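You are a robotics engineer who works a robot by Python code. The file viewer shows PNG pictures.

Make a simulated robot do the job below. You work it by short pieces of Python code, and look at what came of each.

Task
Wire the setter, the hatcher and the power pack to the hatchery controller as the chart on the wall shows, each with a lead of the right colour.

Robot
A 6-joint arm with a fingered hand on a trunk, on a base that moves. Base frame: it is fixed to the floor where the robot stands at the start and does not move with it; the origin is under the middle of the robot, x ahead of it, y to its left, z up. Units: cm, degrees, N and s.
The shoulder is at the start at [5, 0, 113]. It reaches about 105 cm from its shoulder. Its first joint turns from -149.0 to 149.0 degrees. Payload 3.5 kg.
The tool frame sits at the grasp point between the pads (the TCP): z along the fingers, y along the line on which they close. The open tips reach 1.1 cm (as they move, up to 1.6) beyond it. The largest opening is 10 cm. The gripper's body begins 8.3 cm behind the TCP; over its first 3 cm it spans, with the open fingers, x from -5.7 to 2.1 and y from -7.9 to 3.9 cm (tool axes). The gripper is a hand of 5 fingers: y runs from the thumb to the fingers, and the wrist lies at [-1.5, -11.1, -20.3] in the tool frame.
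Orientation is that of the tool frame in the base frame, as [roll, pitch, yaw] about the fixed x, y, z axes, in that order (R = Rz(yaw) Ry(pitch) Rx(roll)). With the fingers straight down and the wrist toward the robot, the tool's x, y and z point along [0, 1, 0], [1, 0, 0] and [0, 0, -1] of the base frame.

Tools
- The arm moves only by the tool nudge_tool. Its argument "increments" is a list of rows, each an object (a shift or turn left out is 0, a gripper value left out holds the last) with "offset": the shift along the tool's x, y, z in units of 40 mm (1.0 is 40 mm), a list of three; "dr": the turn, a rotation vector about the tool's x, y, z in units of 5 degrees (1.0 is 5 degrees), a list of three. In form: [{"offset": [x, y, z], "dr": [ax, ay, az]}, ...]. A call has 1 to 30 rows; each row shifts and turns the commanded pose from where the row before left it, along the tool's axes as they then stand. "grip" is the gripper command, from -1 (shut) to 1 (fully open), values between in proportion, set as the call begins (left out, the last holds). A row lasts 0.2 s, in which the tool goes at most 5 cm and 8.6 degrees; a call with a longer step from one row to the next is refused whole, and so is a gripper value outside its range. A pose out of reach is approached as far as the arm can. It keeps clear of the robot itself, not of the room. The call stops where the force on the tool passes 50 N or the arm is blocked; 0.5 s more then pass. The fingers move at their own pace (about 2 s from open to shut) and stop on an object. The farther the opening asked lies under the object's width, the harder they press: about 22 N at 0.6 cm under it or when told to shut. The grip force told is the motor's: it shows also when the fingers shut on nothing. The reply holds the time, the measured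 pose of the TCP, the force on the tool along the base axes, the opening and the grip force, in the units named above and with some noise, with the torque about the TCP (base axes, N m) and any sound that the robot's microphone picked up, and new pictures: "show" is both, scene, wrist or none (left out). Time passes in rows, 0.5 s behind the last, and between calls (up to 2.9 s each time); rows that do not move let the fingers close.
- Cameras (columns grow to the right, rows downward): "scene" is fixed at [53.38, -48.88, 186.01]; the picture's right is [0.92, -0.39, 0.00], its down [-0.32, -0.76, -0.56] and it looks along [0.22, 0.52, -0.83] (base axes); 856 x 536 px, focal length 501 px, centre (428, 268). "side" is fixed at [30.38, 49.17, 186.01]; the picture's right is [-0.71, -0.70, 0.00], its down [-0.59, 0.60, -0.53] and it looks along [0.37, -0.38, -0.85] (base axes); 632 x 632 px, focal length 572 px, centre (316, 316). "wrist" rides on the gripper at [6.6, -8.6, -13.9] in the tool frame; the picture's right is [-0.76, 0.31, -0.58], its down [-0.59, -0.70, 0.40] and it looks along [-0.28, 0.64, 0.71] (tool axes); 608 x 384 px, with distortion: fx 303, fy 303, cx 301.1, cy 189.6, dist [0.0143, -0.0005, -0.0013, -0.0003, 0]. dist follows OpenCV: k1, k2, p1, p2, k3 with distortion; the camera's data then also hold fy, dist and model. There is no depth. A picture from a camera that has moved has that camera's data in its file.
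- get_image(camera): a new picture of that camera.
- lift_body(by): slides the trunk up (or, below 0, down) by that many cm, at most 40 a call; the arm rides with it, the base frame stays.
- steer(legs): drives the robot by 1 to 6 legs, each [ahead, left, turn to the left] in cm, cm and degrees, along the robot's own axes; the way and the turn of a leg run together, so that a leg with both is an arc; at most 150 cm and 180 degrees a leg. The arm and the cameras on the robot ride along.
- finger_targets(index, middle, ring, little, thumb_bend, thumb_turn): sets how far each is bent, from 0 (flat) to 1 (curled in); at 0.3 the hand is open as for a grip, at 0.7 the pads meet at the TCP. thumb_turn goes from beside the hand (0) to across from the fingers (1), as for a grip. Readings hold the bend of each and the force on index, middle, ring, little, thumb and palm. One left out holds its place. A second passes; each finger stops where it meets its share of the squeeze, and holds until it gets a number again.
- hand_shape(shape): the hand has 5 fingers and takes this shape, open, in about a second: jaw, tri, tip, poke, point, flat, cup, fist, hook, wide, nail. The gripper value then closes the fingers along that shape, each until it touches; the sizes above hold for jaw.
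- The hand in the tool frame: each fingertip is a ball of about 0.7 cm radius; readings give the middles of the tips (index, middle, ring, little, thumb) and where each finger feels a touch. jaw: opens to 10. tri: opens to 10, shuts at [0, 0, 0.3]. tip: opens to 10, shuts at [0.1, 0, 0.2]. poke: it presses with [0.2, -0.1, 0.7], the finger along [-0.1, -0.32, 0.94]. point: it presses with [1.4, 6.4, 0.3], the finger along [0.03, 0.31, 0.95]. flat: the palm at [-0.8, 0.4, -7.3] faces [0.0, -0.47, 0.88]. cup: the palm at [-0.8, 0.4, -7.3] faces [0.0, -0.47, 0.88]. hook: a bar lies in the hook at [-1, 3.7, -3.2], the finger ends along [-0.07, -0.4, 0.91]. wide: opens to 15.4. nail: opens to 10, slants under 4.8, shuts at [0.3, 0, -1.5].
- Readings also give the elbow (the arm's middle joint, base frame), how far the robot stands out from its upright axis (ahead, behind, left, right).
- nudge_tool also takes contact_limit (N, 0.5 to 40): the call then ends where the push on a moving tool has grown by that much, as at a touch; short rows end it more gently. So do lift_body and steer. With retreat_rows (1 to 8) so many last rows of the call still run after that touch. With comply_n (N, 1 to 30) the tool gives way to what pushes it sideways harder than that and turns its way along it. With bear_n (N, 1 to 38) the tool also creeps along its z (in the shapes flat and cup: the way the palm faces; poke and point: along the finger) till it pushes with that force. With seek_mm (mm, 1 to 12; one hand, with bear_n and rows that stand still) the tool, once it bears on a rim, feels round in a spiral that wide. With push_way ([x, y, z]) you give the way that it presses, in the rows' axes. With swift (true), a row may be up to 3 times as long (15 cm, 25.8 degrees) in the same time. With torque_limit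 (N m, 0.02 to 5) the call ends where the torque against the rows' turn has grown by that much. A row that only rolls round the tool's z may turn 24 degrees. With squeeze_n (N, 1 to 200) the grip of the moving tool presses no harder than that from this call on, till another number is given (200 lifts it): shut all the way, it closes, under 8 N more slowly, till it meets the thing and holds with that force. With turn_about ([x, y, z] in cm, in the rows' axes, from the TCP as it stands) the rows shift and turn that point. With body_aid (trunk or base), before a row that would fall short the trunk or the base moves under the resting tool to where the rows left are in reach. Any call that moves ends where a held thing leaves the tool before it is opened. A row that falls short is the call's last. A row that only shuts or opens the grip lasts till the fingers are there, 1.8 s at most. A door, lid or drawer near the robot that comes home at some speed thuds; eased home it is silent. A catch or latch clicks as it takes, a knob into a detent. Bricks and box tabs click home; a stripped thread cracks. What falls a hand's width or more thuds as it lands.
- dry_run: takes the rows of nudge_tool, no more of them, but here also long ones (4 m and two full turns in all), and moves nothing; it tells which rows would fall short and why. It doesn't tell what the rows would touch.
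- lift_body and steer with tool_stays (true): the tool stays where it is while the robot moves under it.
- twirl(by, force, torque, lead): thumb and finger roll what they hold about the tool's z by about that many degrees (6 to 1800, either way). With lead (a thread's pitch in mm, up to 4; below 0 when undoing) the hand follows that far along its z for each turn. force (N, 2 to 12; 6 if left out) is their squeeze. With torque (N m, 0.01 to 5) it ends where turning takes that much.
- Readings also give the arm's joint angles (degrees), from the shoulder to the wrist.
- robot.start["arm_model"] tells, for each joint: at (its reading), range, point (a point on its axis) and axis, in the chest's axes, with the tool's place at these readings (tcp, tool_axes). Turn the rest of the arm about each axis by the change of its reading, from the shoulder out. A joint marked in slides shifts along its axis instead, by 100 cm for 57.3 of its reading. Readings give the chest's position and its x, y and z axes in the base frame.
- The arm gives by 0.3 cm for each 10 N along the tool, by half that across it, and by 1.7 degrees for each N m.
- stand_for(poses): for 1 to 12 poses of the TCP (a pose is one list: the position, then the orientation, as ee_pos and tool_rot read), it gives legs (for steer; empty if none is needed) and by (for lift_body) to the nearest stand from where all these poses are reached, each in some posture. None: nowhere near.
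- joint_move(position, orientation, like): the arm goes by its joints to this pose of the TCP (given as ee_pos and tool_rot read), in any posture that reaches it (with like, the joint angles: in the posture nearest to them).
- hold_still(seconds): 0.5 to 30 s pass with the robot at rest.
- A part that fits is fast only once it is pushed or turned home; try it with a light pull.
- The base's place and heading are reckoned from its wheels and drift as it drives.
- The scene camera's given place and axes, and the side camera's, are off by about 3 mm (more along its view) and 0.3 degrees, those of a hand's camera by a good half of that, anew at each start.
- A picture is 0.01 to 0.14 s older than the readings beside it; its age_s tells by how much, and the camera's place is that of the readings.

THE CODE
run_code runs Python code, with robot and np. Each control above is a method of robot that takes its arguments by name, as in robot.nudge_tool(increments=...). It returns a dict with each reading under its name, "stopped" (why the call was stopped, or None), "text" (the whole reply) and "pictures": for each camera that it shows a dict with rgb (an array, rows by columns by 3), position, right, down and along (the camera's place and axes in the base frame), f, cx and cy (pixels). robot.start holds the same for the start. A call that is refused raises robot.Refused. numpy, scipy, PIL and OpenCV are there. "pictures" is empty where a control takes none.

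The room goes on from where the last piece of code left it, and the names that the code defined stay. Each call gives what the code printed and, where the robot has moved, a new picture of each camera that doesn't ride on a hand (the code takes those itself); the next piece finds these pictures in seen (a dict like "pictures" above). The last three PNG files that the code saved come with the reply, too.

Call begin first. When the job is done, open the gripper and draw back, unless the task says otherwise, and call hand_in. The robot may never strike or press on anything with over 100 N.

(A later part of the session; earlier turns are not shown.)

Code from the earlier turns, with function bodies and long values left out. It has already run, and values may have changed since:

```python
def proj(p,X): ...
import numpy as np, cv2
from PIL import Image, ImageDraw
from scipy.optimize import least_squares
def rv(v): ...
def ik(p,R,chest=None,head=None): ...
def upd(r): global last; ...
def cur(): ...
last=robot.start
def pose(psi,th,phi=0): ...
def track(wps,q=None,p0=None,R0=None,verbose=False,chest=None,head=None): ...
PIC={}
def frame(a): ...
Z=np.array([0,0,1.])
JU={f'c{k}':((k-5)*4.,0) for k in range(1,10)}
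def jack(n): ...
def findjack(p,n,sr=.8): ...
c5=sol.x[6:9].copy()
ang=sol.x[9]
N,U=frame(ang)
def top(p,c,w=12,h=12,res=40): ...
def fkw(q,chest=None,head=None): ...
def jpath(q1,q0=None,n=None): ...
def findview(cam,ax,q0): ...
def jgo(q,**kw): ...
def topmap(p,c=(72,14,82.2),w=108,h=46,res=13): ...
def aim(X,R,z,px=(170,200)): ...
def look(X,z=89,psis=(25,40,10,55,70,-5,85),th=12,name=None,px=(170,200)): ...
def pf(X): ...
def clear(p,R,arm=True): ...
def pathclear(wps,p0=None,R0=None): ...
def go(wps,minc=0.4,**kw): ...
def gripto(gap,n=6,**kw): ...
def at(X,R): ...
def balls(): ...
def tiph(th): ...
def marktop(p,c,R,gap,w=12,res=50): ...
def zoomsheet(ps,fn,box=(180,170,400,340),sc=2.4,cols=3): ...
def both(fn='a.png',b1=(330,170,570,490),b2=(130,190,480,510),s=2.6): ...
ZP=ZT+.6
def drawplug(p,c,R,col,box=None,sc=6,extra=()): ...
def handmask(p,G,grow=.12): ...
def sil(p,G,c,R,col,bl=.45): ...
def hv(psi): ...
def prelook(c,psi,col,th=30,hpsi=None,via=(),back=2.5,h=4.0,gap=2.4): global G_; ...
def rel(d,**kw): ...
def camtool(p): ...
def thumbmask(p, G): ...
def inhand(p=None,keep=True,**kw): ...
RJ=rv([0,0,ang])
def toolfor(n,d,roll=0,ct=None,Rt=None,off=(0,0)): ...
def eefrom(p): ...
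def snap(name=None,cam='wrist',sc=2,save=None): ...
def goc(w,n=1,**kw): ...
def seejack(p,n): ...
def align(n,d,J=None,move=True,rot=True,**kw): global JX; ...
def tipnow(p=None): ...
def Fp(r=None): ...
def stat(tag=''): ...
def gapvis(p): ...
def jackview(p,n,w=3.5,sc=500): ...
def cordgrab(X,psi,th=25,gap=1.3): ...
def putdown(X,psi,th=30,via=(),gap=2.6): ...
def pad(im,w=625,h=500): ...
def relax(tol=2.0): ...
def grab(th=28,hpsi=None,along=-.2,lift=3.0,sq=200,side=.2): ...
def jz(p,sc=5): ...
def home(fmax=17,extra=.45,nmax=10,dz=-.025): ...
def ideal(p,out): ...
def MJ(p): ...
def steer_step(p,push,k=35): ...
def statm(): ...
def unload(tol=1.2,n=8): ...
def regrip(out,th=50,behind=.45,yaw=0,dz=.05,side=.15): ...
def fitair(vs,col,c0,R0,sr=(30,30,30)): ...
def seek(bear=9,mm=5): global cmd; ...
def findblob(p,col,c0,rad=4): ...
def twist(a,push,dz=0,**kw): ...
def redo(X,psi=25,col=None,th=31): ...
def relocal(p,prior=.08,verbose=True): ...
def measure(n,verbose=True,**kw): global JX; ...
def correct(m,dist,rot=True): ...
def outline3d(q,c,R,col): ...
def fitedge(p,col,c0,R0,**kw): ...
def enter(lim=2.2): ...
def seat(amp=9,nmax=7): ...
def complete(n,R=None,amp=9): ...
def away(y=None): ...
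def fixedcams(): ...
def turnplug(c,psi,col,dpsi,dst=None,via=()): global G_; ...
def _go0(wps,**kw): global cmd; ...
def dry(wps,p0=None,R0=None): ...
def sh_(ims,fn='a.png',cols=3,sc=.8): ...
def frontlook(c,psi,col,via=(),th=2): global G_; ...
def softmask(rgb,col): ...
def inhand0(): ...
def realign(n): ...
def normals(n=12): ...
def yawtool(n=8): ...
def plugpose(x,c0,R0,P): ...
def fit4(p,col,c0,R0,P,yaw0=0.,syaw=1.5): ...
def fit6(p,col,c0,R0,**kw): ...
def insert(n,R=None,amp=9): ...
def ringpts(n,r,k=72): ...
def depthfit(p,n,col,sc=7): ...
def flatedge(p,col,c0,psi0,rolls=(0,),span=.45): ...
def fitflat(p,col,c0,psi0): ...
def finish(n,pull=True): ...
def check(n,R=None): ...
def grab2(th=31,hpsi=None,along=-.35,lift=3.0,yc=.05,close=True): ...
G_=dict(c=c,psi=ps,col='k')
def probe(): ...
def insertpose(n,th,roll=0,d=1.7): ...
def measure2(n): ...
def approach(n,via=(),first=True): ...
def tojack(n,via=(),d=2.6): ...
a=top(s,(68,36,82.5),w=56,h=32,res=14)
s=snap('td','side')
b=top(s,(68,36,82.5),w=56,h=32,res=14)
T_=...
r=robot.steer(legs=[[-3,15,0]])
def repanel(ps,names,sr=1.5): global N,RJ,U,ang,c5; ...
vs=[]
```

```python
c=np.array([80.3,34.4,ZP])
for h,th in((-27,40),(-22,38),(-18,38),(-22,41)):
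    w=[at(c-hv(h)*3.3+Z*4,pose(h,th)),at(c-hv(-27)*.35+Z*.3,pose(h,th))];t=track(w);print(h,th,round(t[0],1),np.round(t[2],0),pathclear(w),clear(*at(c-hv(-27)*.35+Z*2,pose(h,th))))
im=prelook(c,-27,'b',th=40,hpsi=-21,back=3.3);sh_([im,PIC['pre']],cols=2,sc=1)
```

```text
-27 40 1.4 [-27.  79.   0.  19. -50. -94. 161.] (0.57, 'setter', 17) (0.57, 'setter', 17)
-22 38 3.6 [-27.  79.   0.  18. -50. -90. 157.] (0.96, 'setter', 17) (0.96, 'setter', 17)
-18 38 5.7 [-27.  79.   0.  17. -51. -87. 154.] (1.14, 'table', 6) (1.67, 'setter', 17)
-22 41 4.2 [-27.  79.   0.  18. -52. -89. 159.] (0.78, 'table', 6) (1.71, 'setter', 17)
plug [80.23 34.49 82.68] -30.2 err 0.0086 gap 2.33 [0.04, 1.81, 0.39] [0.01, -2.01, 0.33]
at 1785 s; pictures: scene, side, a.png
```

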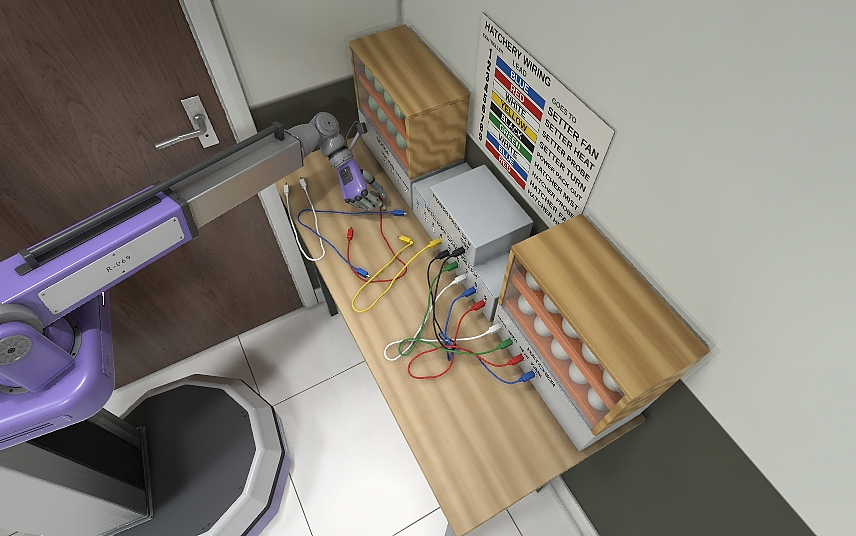

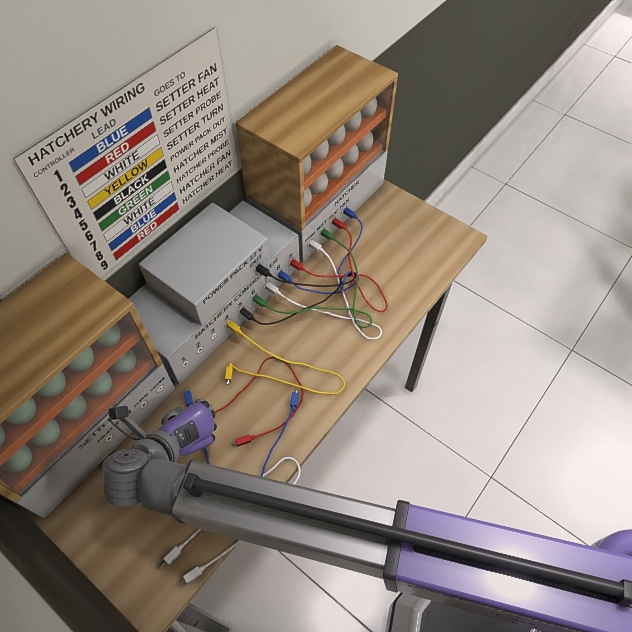

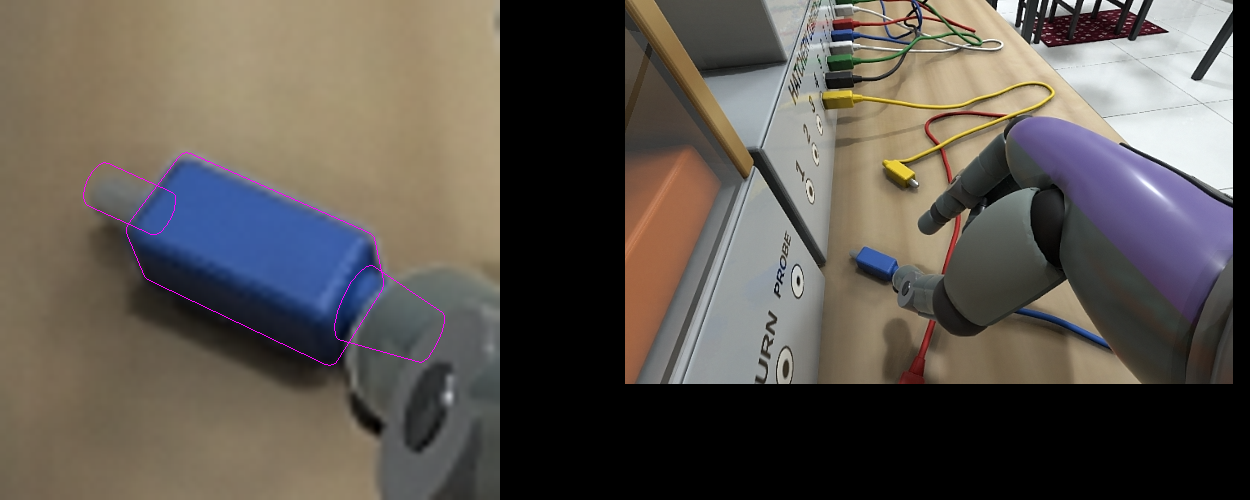

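```python
ims=grab2(th=39,hpsi=-22,lift=0)
rel([-1.2,0,3],step=.6);upd(robot.hold_still(seconds=.5));p=snap();c,Rr,x,err=fit6(p,'b',G_['ct'],G_['Rt']);print(x,err)
sh_(ims[:2]+[drawplug(camtool(p),c,Rr,'b')],cols=3,sc=.7)
```

```text
centring 0.07690773253967756 -0.0999859361478045 psi -30.5 -4.8
down [83.08 83.01] [0.1, 0.0, 0.0, 0.0, 2.4, 0.0] [-0.42, 0.6, 1.23] [None, None, None, None, [-0.52, -2.11, 1.23]]
t 1798.0 pos [79.95, 34.77, 83.17] rot [179.9, -38.9, -21.9] F [-0.3, -0.5, 0.3] gap 0.85 gf 9.7 ff [9.8, 0.0, 0.0, 0.0, 10.7, 0.0] q [-27.1, 79.2, 0.0, 17.7, -50.6, -90.3, 157.4]   
in hand [0.19 0.03 0.72] yaw 12.5 err 0.0081
[ 0.07 -0.04 -3.61  1.37] -7.8643965435466905
at 1800 s; pictures: scene, side, a.png
```

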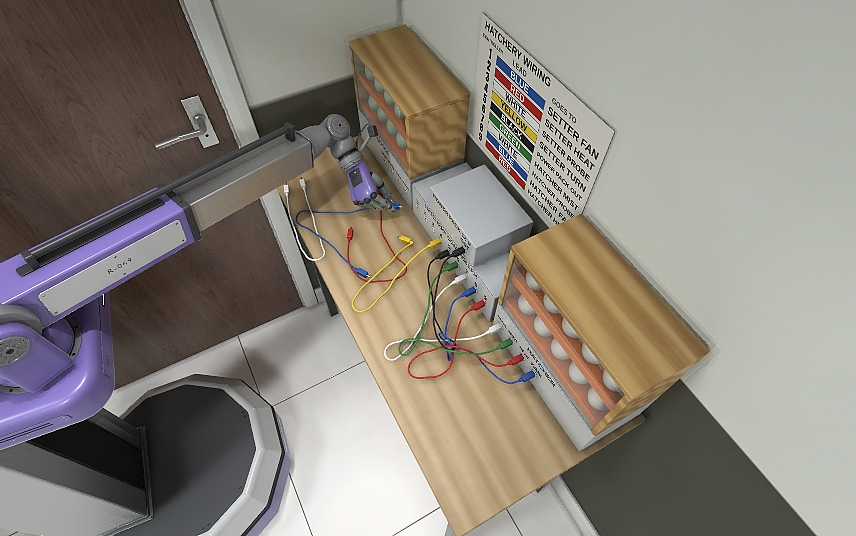

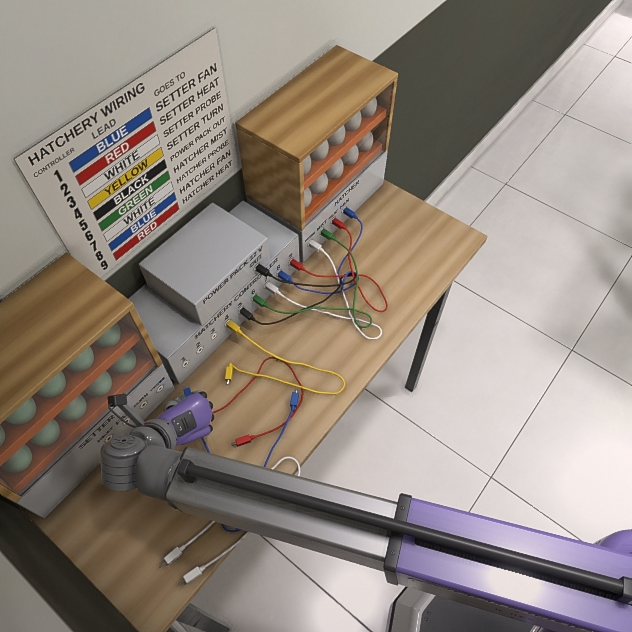

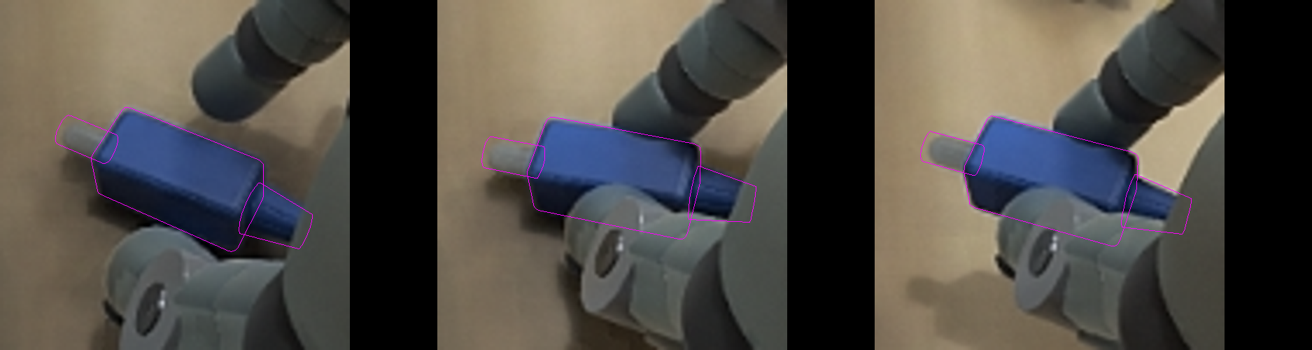

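```python
G_['yaw0']=-3
ims=approach('c1',via=[at([77.5,32.5,87],pose(-5,39))])
upd(robot.hold_still(seconds=.5));print(last['tool_rot'],last['mean force'],last['finger forces'],clear(*cur()));sh_(ims+[PIC['al']],cols=3,sc=.7)
```

```text
in hand [0.19 0.03 0.72] yaw 12.5 err 0.0081
  go in 2.58 right 0.03 up -0.22 | yaw -1.6 pitch 3.3 | shift [ 0.06 -0.01 -5.61  3.21] err -6.593 score 0.90 ybias -0.15
  go in 1.50 right -0.03 up 0.09 | yaw -0.3 pitch -2.7 | shift [ 0.03  0.01 -5.93  0.47] err -6.960 score 0.91 ybias -0.17
  go in 0.71 right -0.01 up 0.02 | yaw 0.4 pitch 0.2 | shift [ 0.03  0.02 -5.73  0.43] err -7.835 score 0.90 ybias -0.17
  go in 0.71 right -0.01 up 0.03 | yaw 0.5 pitch 0.1 | shift [ 0.04  0.01 -5.64  0.41] err -7.736 score 0.90 ybias -0.17
[-179.8, -38.6, 7.9] [-0.43, -0.12, -0.45] [9.5, 0.0, 0.1, 0.0, 9.6, 0.0] (3.29, 'ctrl', 0)
at 1808 s; pictures: scene, side, a.png
```

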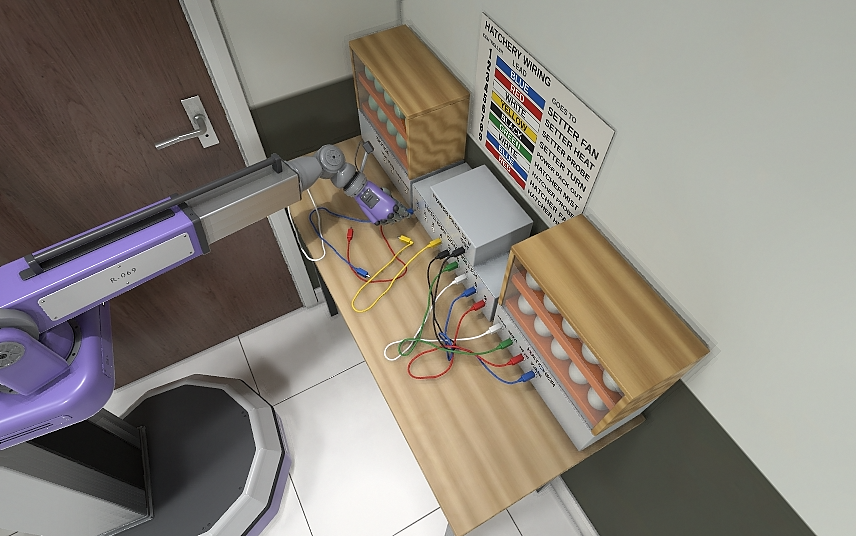

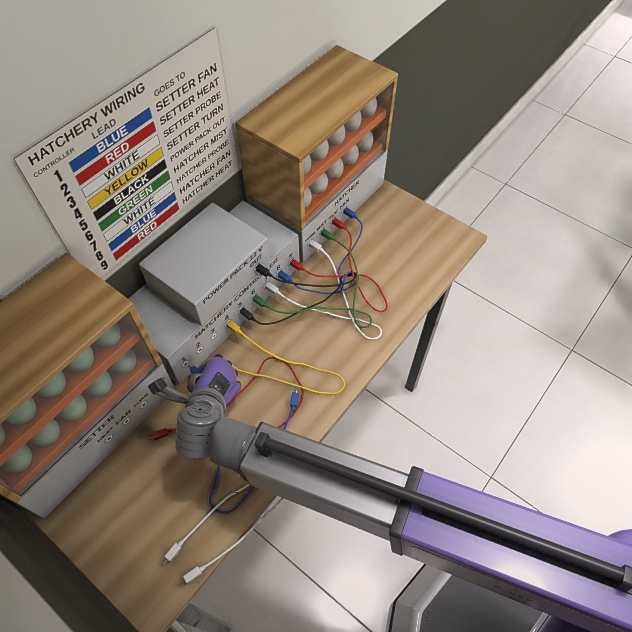

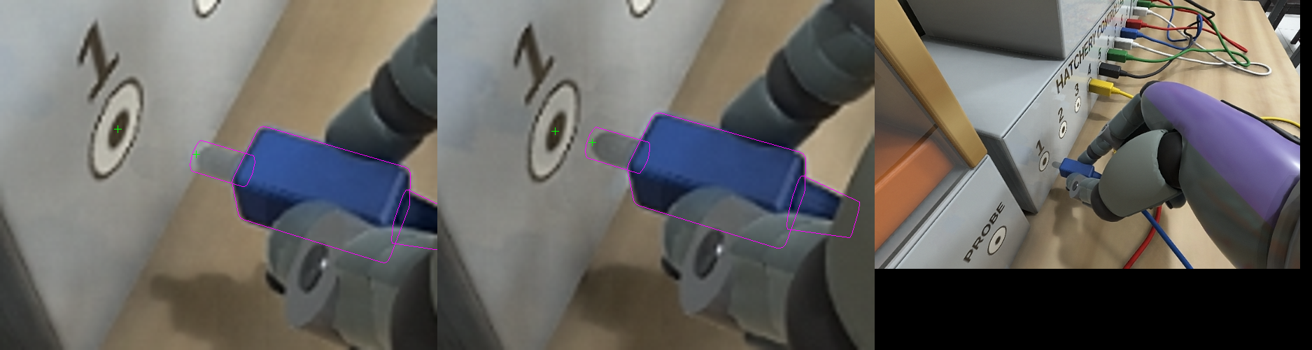

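```python
G_['yaw0']=0
ims,ok=insert('c1');print(ok);sh_(ims,cols=3,sc=.7)
```

```text
[stop] stopped in row 13: the force on the tool changed by as much as was ask [0.4, 0.3, -0.3]
 tip in,right,up [ 0.1  -0.04 -0.07] F [-0.15  0.01 -0.66] ff 9.7 9.9 gap 0.73
 tip in,right,up [ 0.17 -0.15 -0.1 ] F [-2.2   0.12  0.19] ff 11.2 11.6 gap 0.92
 tip in,right,up [ 0.29 -0.12 -0.19] F [-3.54  0.27  0.14] ff 20.5 20.4 gap 1.39
 tip in,right,up [ 0.17 -0.14 -0.08] F [-5.21  0.45  0.58] ff 20.6 20.3 gap 1.38
after entry shift (x,y,yaw,pitch) [-0.05 -0.11  1.33  3.72]
DOUBT
False
at 1815 s; pictures: scene, side, a.png
```

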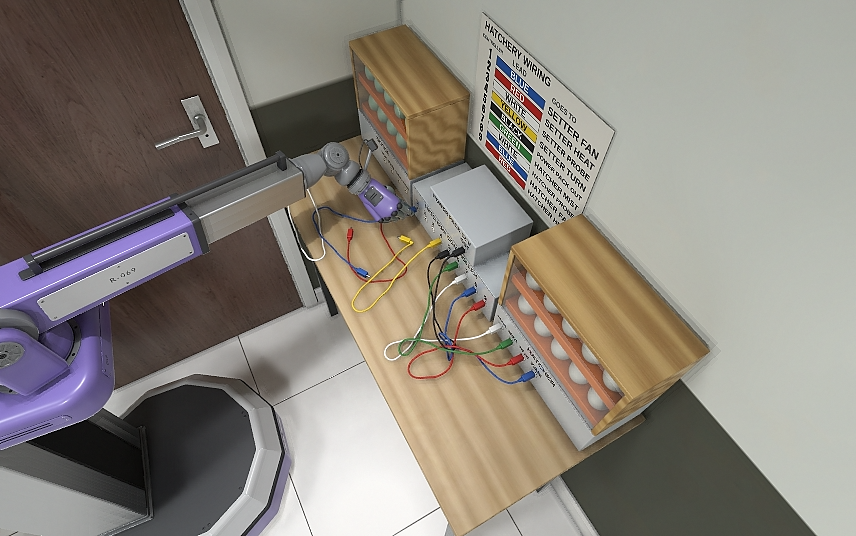

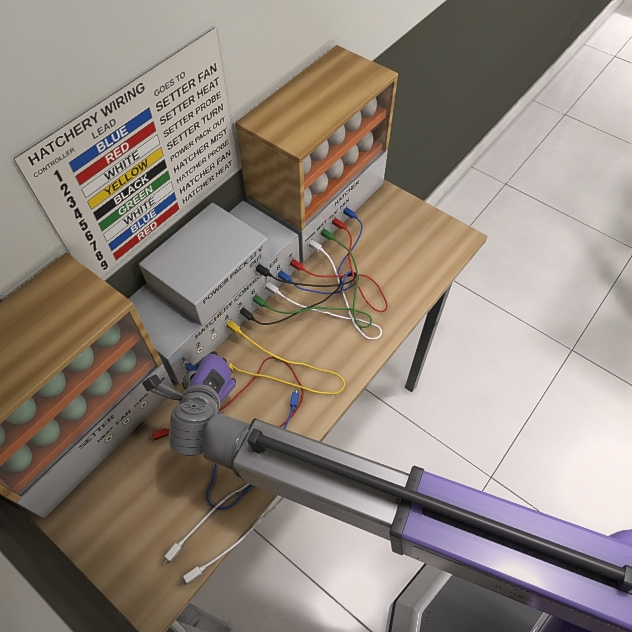

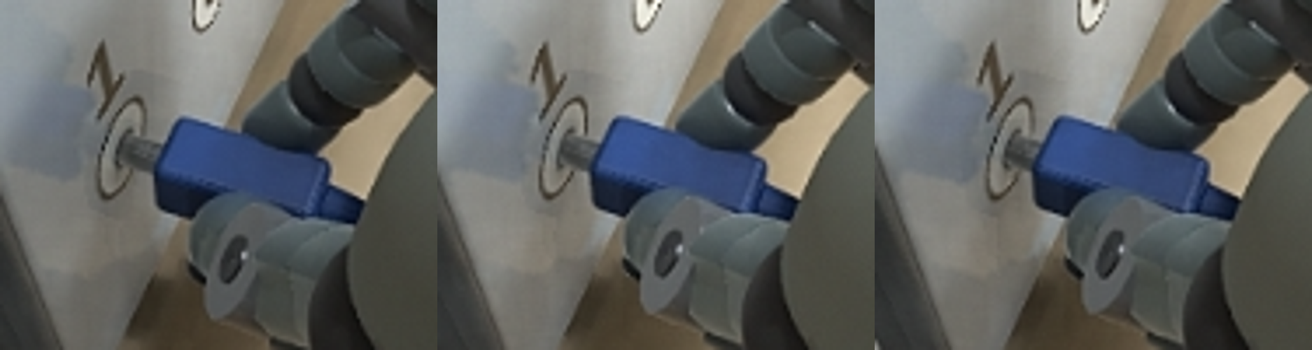

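```python
def probe2(n,amp=9,R=None):
    twist([amp,0,-amp,0],.3,0);p=stat();t=(tipnow(p)+tipnow())/2;c,Rr,x,err=fit6(p,G_['col'],G_['c1'],G_['R1']);print('slip',x,'depth',t[0]+x[0])
    if t[0]+x[0]>.33 and abs(x[2])<6 and abs(x[3])<9: return complete(n,R,amp)
    print('DOUBT2');return [jz(p,7)],False
def insert(n,R=None,amp=9):
    ps=enter();p=ps[-1];t=tipnow(p)
    c,Rr,x,err=fit6(p,G_['col'],G_['c1'],G_['R1'])
    print('after entry shift (x,y,yaw,pitch)',x)
    if abs(x[2])>6 or abs(x[3])>8 or x[0]<-.2 or t[0]+x[0]<.05:
        print('DOUBT');return [jz(q) for q in ps[-3:]],False
    if t[0]+x[0]<.26: return probe2(n,amp,R)
    return complete(n,R,amp)
ims,ok=probe2('c1');print(ok);sh_(ims,cols=3,sc=.7)
```

```text
tip in,right,up [ 0.61 -0.03  0.03] F [-7.37  0.7   1.1 ] ff 20.6 20.8 gap 1.4
slip [-0.11 -0.14 -1.12 -2.32] depth 0.4987674895910501
 tip in,right,up [ 0.77 -0.08  0.05] F [-7.65  0.29  0.22] ff 19.8 19.8 gap 0.68
 tip in,right,up [ 1.05 -0.23 -0.02] F [-7.69 -0.05  2.3 ] ff 21.2 21.1 gap 1.16
 tip in,right,up [ 1.14 -0.06  0.05] F [-11.54   0.01   2.61] ff 21.2 21.3 gap 1.29
 tip in,right,up [ 1.25 -0.    0.09] F [-16.1   -0.75   2.18] ff 21.1 21.6 gap 1.32
unloaded [ 0.64 -0.79  0.44]
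pull tip in,right,up [ 0.93 -0.08 -0.1 ] F [ 4.47 -0.06  0.68] ff 18.9 19.4 gap 0.69
again tip in,right,up [ 1.18 -0.09  0.07] F [-3.65  0.67 -0.33] ff 19.6 19.6 gap 0.73
again tip in,right,up [ 1.22 -0.08  0.09] F [-5.93 -0.54 -0.46] ff 19.8 20.1 gap 0.72
again tip in,right,up [1.27 0.04 0.  ] F [-8.32  0.77  0.8 ] ff 20.3 20.1 gap 0.72
again tip in,right,up [1.29 0.03 0.01] F [-11.77  -0.05  -0.17] ff 20.0 20.4 gap 0.72
unloaded [ 0.27 -0.13 -0.57]
c1 ring shift [-0.1 -0.1] -59 gap 0.01 roll 9 yaw,pitch [-0.7 -0.4]
True
at 1853 s; pictures: scene, side, a.png
```

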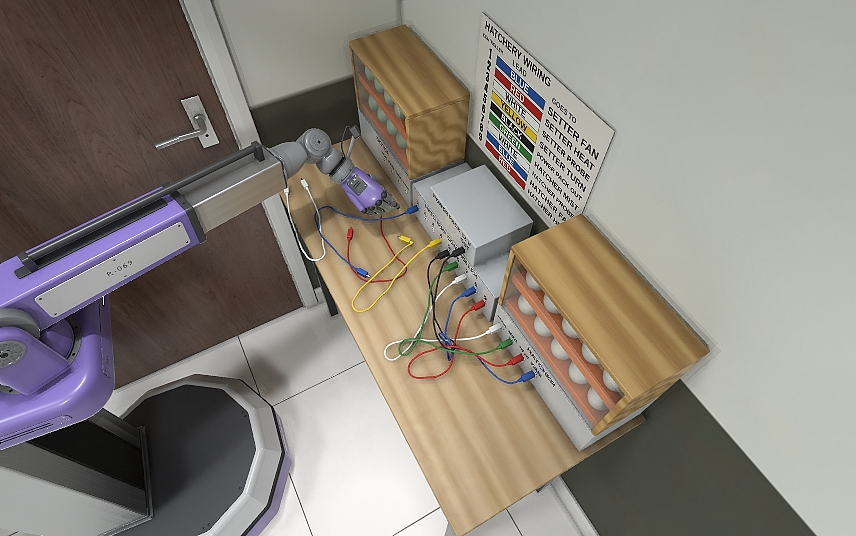

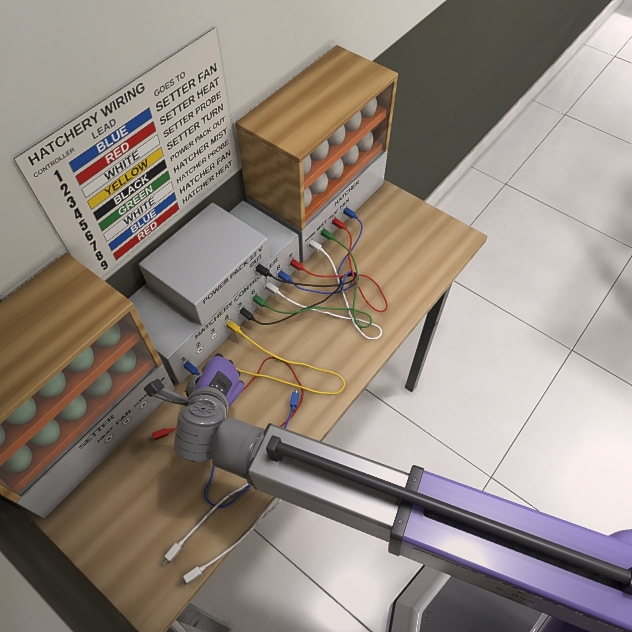

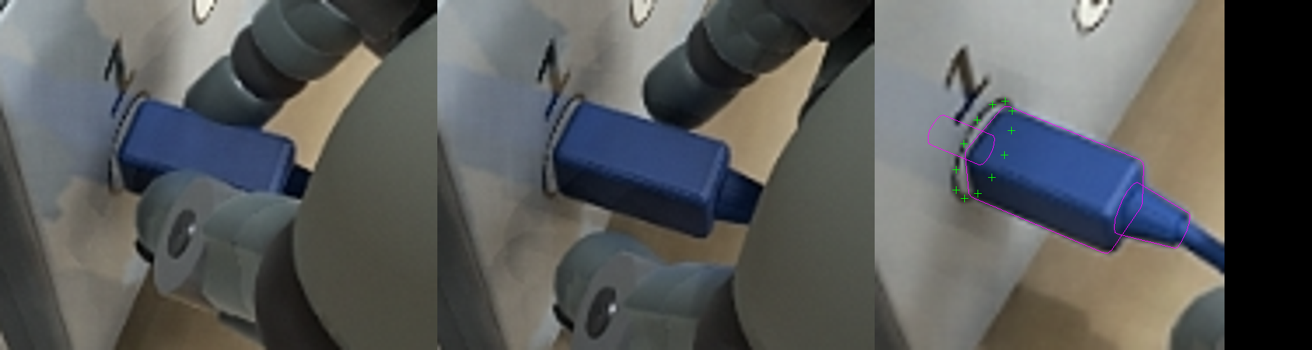

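```python
def tojack(n,via=(),d=2.6):
    inhand0()
    w=list(via)+[toolfor(n,d,roll=G_.get('roll',0),ct=G_['ct'],Rt=pose(0,G_['th']).T)]
    go(w,step=1.5,astep=4,quiet=True,contact_limit=6);assert not last['stopped']
rel([-2,2,2],step=1.5)
im=prelook([78.3,42.8],68,'r',th=35,back=3)
ims=grab2(th=35);sh_([im]+ims,cols=4,sc=.6)
```

```text
plug [78.14 42.69 82.68] 67.8 err 0.0063 gap 2.28 [-0.01, 1.89, 0.34] [0.07, -1.9, 0.34]
centring -0.14203359605376292 -0.19422736178882252 psi 67.7 -5.4
down [83.01 83.15] [0.1, 0.0, 0.1, 0.0, 4.1, 0.0] [0.77, -0.61, 4.17] [None, None, None, None, [-0.48, -2.06, 1.22]]
t 1871.6 pos [77.67, 42.25, 83.07] rot [179.7, -34.8, 67.9] F [-0.8, -0.2, 1.0] gap 1.46 gf 9.7 ff [8.0, 0.0, 0.0, 0.0, 8.7, 0.0] q [-17.9, 77.6, 0.0, 9.7, -4.7, -28.5, 55.1]   
in hand [0.04 0.27 0.58] yaw 0.8 err 0.005
lifted 1.46 9.4 [0.07, 1.57, 0.29] [0.17, -0.64, 0.13]
at 1874 s; pictures: scene, side, a.png
```

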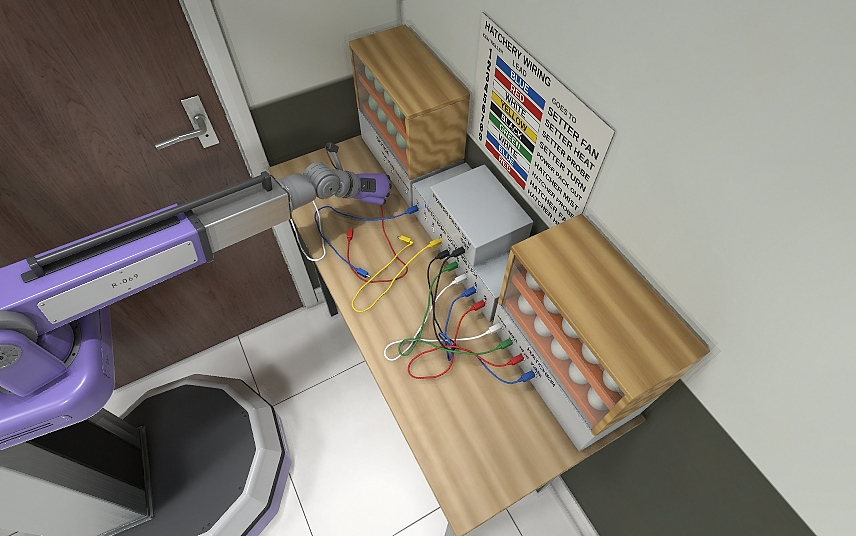

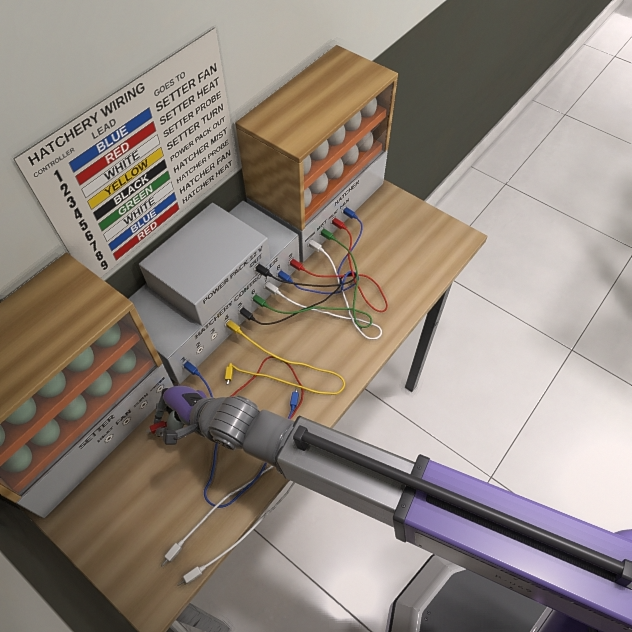

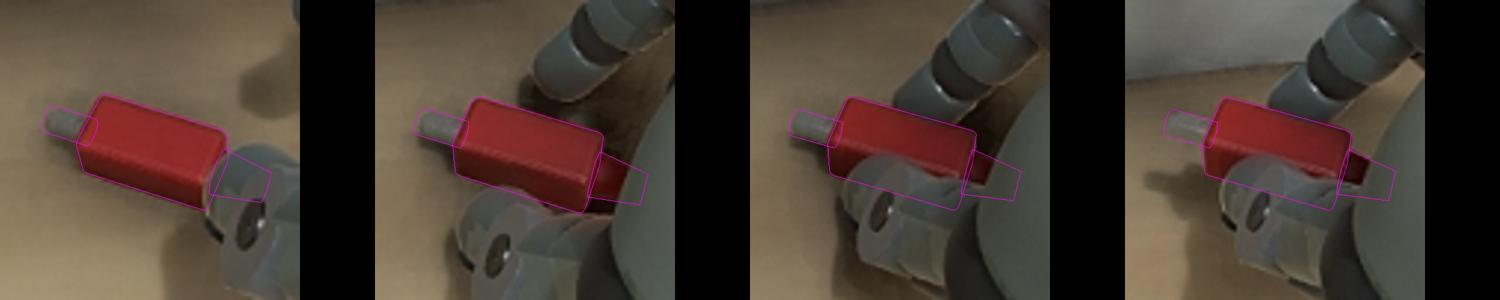

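```python
G_['roll']=8
w=[at([75.5,46,87],pose(50,35)),at([75,49,87],rv(N*6)@pose(22,35)),toolfor('sHEAT',2.6,roll=8,ct=G_['ct'],Rt=pose(0,35).T)]
t=track(w);print(t[0],t[1],t[2],pathclear(w))
ims=approach('sHEAT',via=w[:2])
upd(robot.hold_still(seconds=.5));print(last['tool_rot'],last['mean force'],last['finger forces'],clear(*cur()),last['joint angles']);sh_(ims+[PIC['al']],cols=3,sc=.7)
```

```text
11.2 9.7 [-34.43  83.35   0.    15.27 -43.02 -75.66 140.88] (3.4, 'lwall', 16)
in hand [0.04 0.27 0.58] yaw 0.8 err 0.005
  go in 2.82 right -0.20 up 0.01 | yaw 0.3 pitch -0.1 | shift [ 0.06  0.03 -0.34 -0.13] err -7.616 score 0.90 ybias -0.24
  go in 1.47 right 0.06 up -0.15 | yaw 1.0 pitch 2.6 | shift [0.07 0.03 0.74 2.26] err -6.733 score 0.90 ybias -0.24
  go in 0.75 right -0.00 up 0.07 | yaw -0.5 pitch -1.7 | shift [ 0.08  0.05 -0.02  0.66] err -7.503 score 0.83 ybias -0.26
  go in 0.74 right 0.00 up 0.06 | yaw -0.5 pitch -1.3 | shift [0.08 0.05 0.09 0.97] err -7.277 score 0.83 ybias -0.26
[-170.8, -32.1, -0.5] [0.05, -0.57, -0.43] [7.2, 0.1, 0.0, 0.0, 7.3, 0.0] (3.05, 'lwall', 16) [-33.7, 84.0, 0.0, 16.7, -41.6, -78.0, 139.1]
at 1888 s; pictures: scene, side, a.png
```

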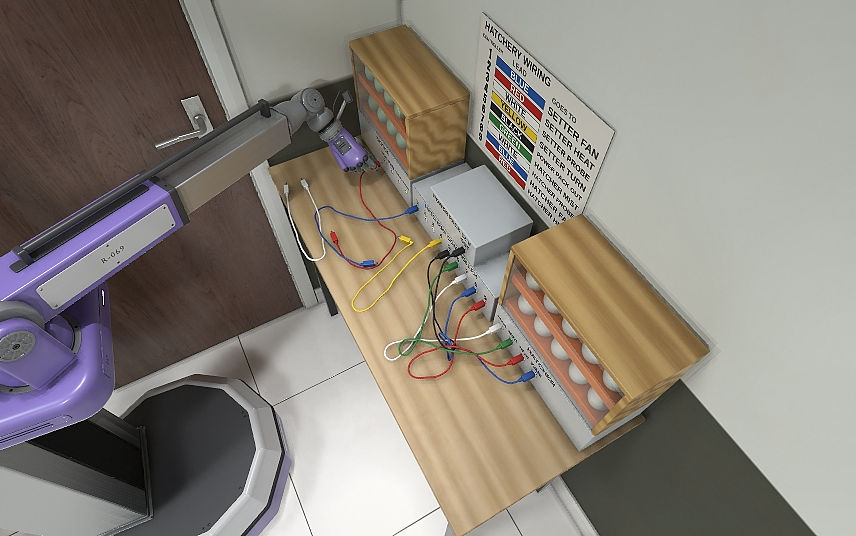

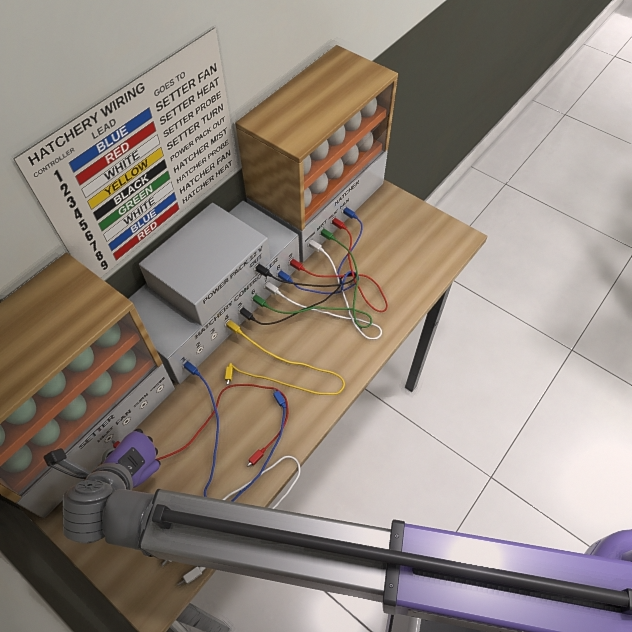

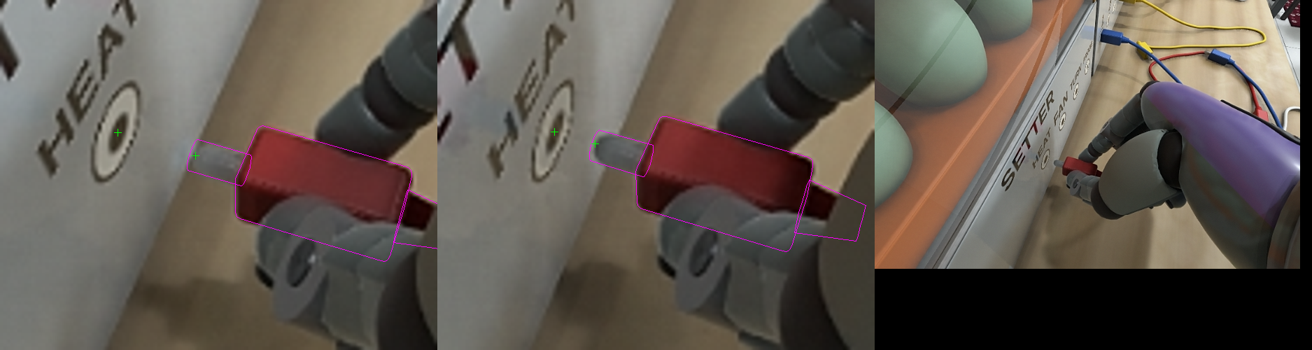

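```python
ims,ok=insert('sHEAT',R=rv(N*9)@pose(ang+7,35),amp=7);print(ok);sh_(ims,cols=3,sc=.7)
```

```text
[stop] stopped in row 13: the force on the tool changed by as much as was ask [-2.4, 0.1, -0.2]
 tip in,right,up [0.02 0.13 0.05] F [-1.51  0.11  0.15] ff 7.5 7.6 gap 1.41
 tip in,right,up [0.04 0.05 0.04] F [-3.37  0.27  0.33] ff 19.2 19.2 gap 1.35
 tip in,right,up [0.18 0.05 0.1 ] F [-4.72 -0.69  0.83] ff 19.5 20.1 gap 1.46
after entry shift (x,y,yaw,pitch) [-0.07  0.04  1.53  3.38]
 tip in,right,up [0.39 0.03 0.11] F [-6.65 -0.27  0.41] ff 19.6 20.1 gap 1.43
slip [-0.13  0.03  1.67  0.09] depth 0.26049710172743296
DOUBT2
False
at 1899 s; pictures: scene, side, a.png
```

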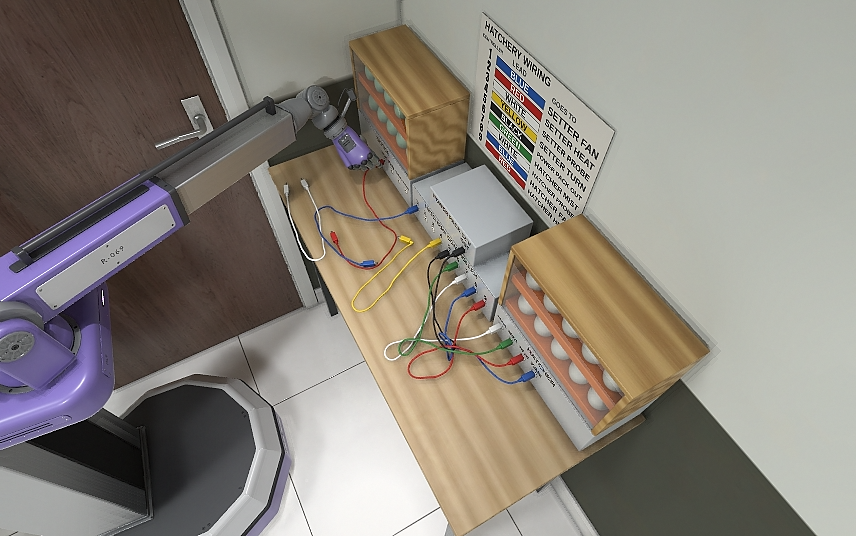

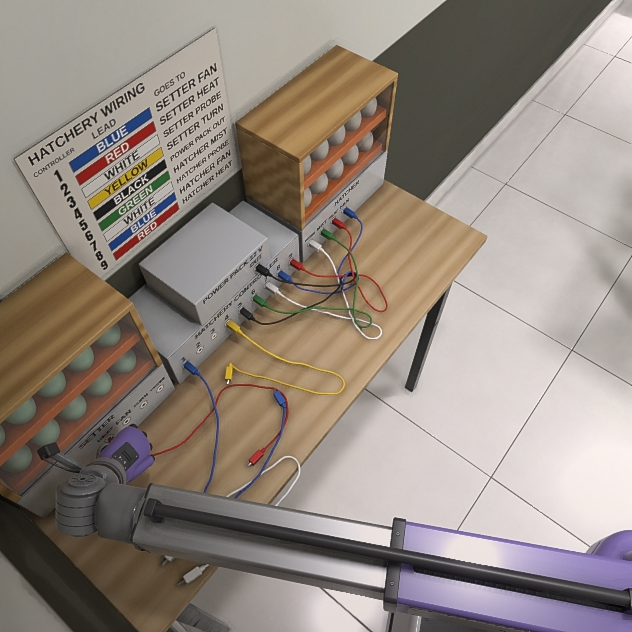

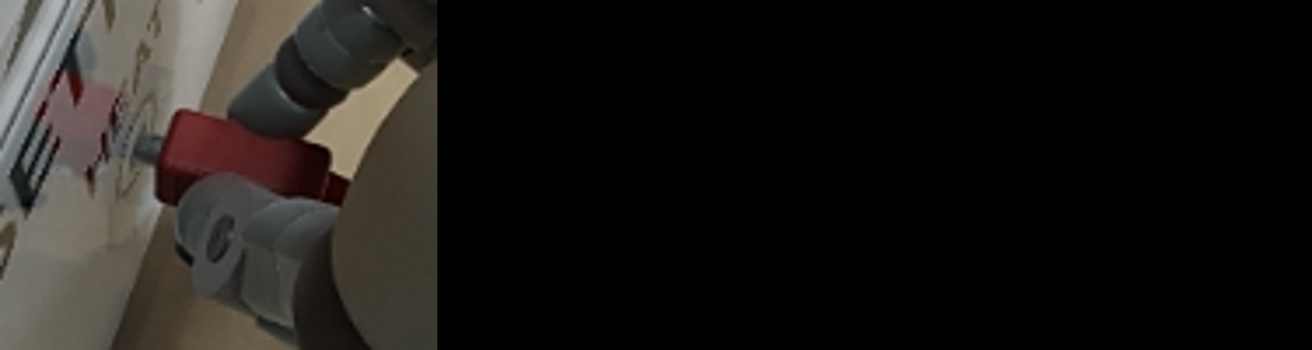

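```python
ims,ok=probe2('sHEAT',amp=7,R=rv(N*9)@pose(ang+7,35));print(ok);sh_(ims,cols=3,sc=.7)
```

```text
tip in,right,up [0.73 0.06 0.11] F [-7.23 -0.9   0.48] ff 18.7 19.6 gap 1.35
slip [-0.09  0.02 -1.21 -3.15] depth 0.6357170056598471
 tip in,right,up [0.85 0.03 0.17] F [-8.61 -1.04  2.6 ] ff 19.2 20.3 gap 1.4
 tip in,right,up [ 0.99 -0.    0.2 ] F [-13.25  -0.87   1.  ] ff 19.0 20.1 gap 1.4
Traceback (most recent call last):
  File "code66", line 10, in twist
    return go(w,step=1,astep=4,quiet=True,minc=.1,**kw)
  File "code19", line 34, in go
    return _go0(wps,**kw)
  File "code87", line 7, in _go0
    r=_g2(wps,**kw)
  File "code43", line 16, in _go0
    with contextlib.redirect_stdout(b): r=_g(wps,**kw)
                                          ~~^^^^^^^^^^
RuntimeError: path bad margin 0.8 jump 3.3 q [-32.76  84.15   0.    18.1  -41.39 -77.61 138.2 ]
at 1906 s; pictures: scene, side
```

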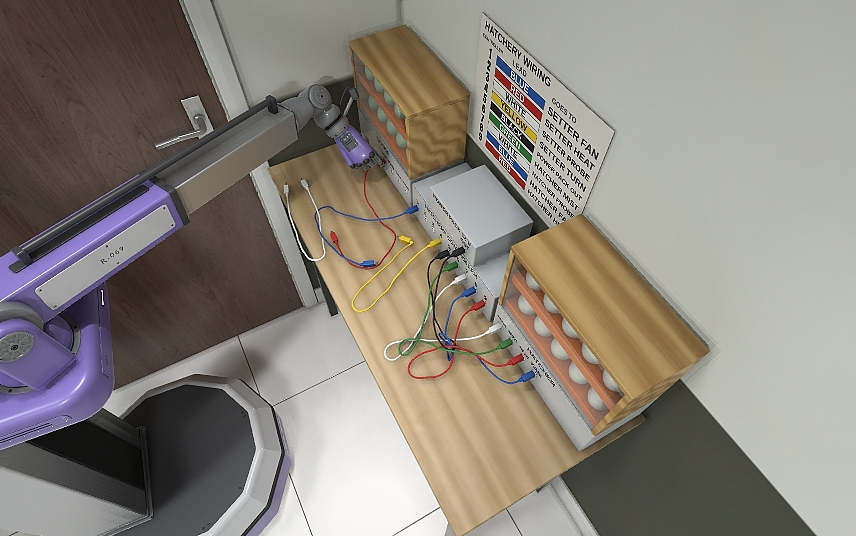

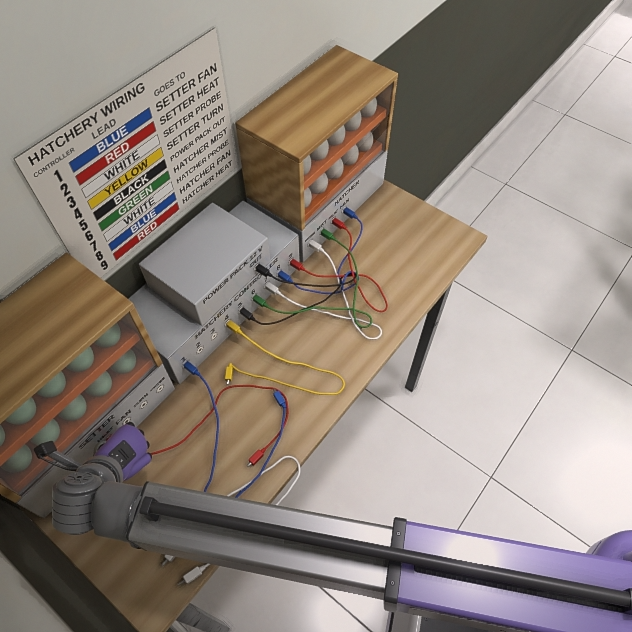

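```python
twist([9,0,9,0],.15,0);p=stat();i0=jz(p)
s2=finish('sHEAT');im=check('sHEAT',rv(N*9)@pose(ang+7,35));sh_([i0,jz(s2),im],cols=3,sc=.7)
```

```text
tip in,right,up [ 1.16 -0.03  0.16] F [-14.91  -0.65  -0.12] ff 18.8 19.5 gap 1.39
unloaded [0.86 0.5  1.06]
pull tip in,right,up [ 0.79 -0.03  0.03] F [ 4.61 -0.56  1.6 ] ff 18.2 19.2 gap 1.47
again tip in,right,up [ 1.08  0.05 -0.03] F [-1.75 -0.6   1.8 ] ff 18.6 19.9 gap 1.4
again tip in,right,up [ 1.08  0.04 -0.02] F [-4.31 -0.02  1.01] ff 19.8 19.9 gap 1.37
again tip in,right,up [1.08 0.1  0.14] F [-6.57 -0.46  0.66] ff 19.6 19.7 gap 1.36
again tip in,right,up [1.11 0.08 0.14] F [-9.87  0.09  2.26] ff 19.7 20.0 gap 1.36
again tip in,right,up [1.1  0.07 0.13] F [-12.86  -0.28   1.36] ff 19.5 20.3 gap 1.36
unloaded [-0.95  0.47 -0.01]
sHEAT ring shift [-0.2 -0.1] -54 gap 0.03 roll 16 yaw,pitch [-1.1 -0.7]
at 1933 s; pictures: scene, side, a.png
```

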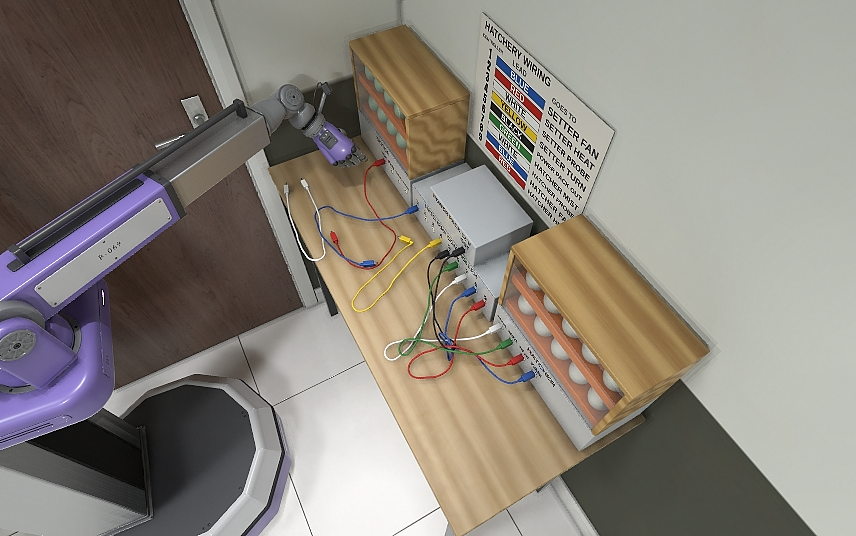

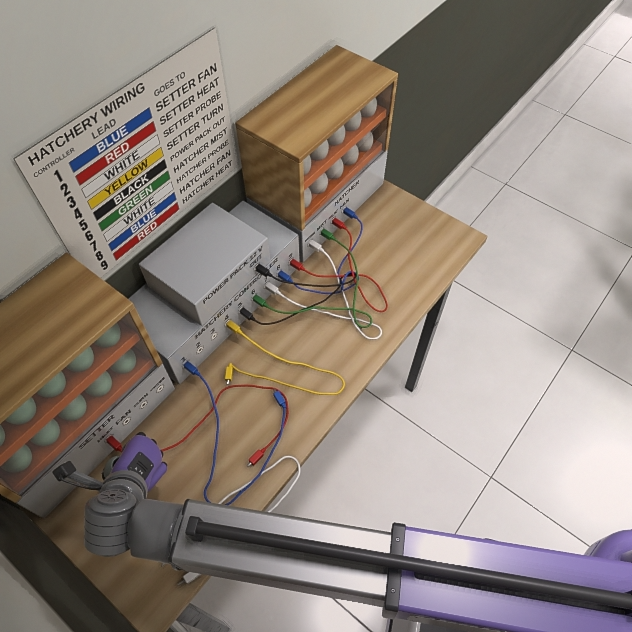

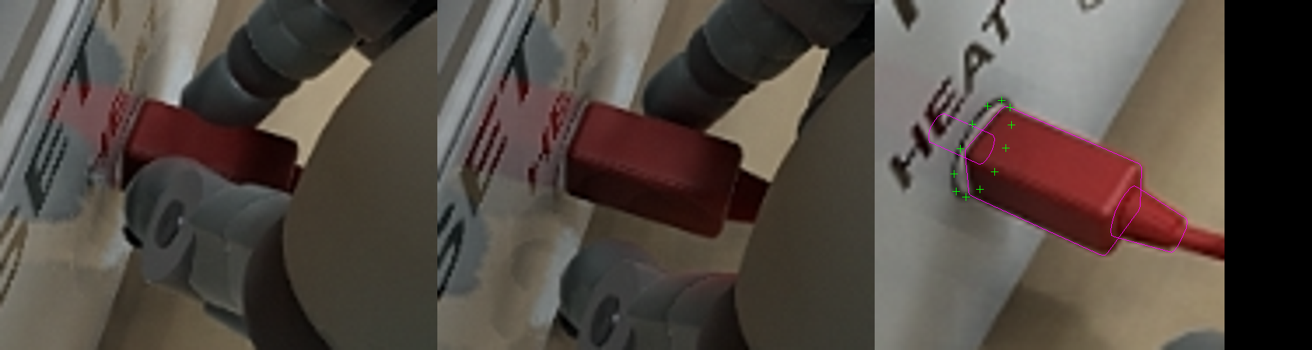

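```python
rel([-2,-6,4],step=1.5)
p=look([68,25,82.5],z=92,psis=(10,25,-5),th=20,name='L3',px=(170,200))
Image.fromarray(top(p,(69,25,82.6),w=26,h=26,res=35)).save('a.png');Image.fromarray(p['rgb']).resize((1216,768),Image.LANCZOS).save('b.png')
print(findblob(p,'b',np.array([68,22]),6),findblob(p,'r',np.array([62,32]),6),findblob(p,'y',np.array([78,24]),6))
```

```text
[(array([67.16, 22.06, 82.68]), np.float64(157.29179327161387)), (array([64.2 , 24.16, 82.68]), np.float64(132.94825956156112))] [(array([62.22, 31.27, 82.68]), np.float64(98.2288459594835))] [(array([78.83, 25.11, 82.68]), np.float64(128.30732148045695))]
at 1937 s; pictures: scene, side, a.png, b.png
```

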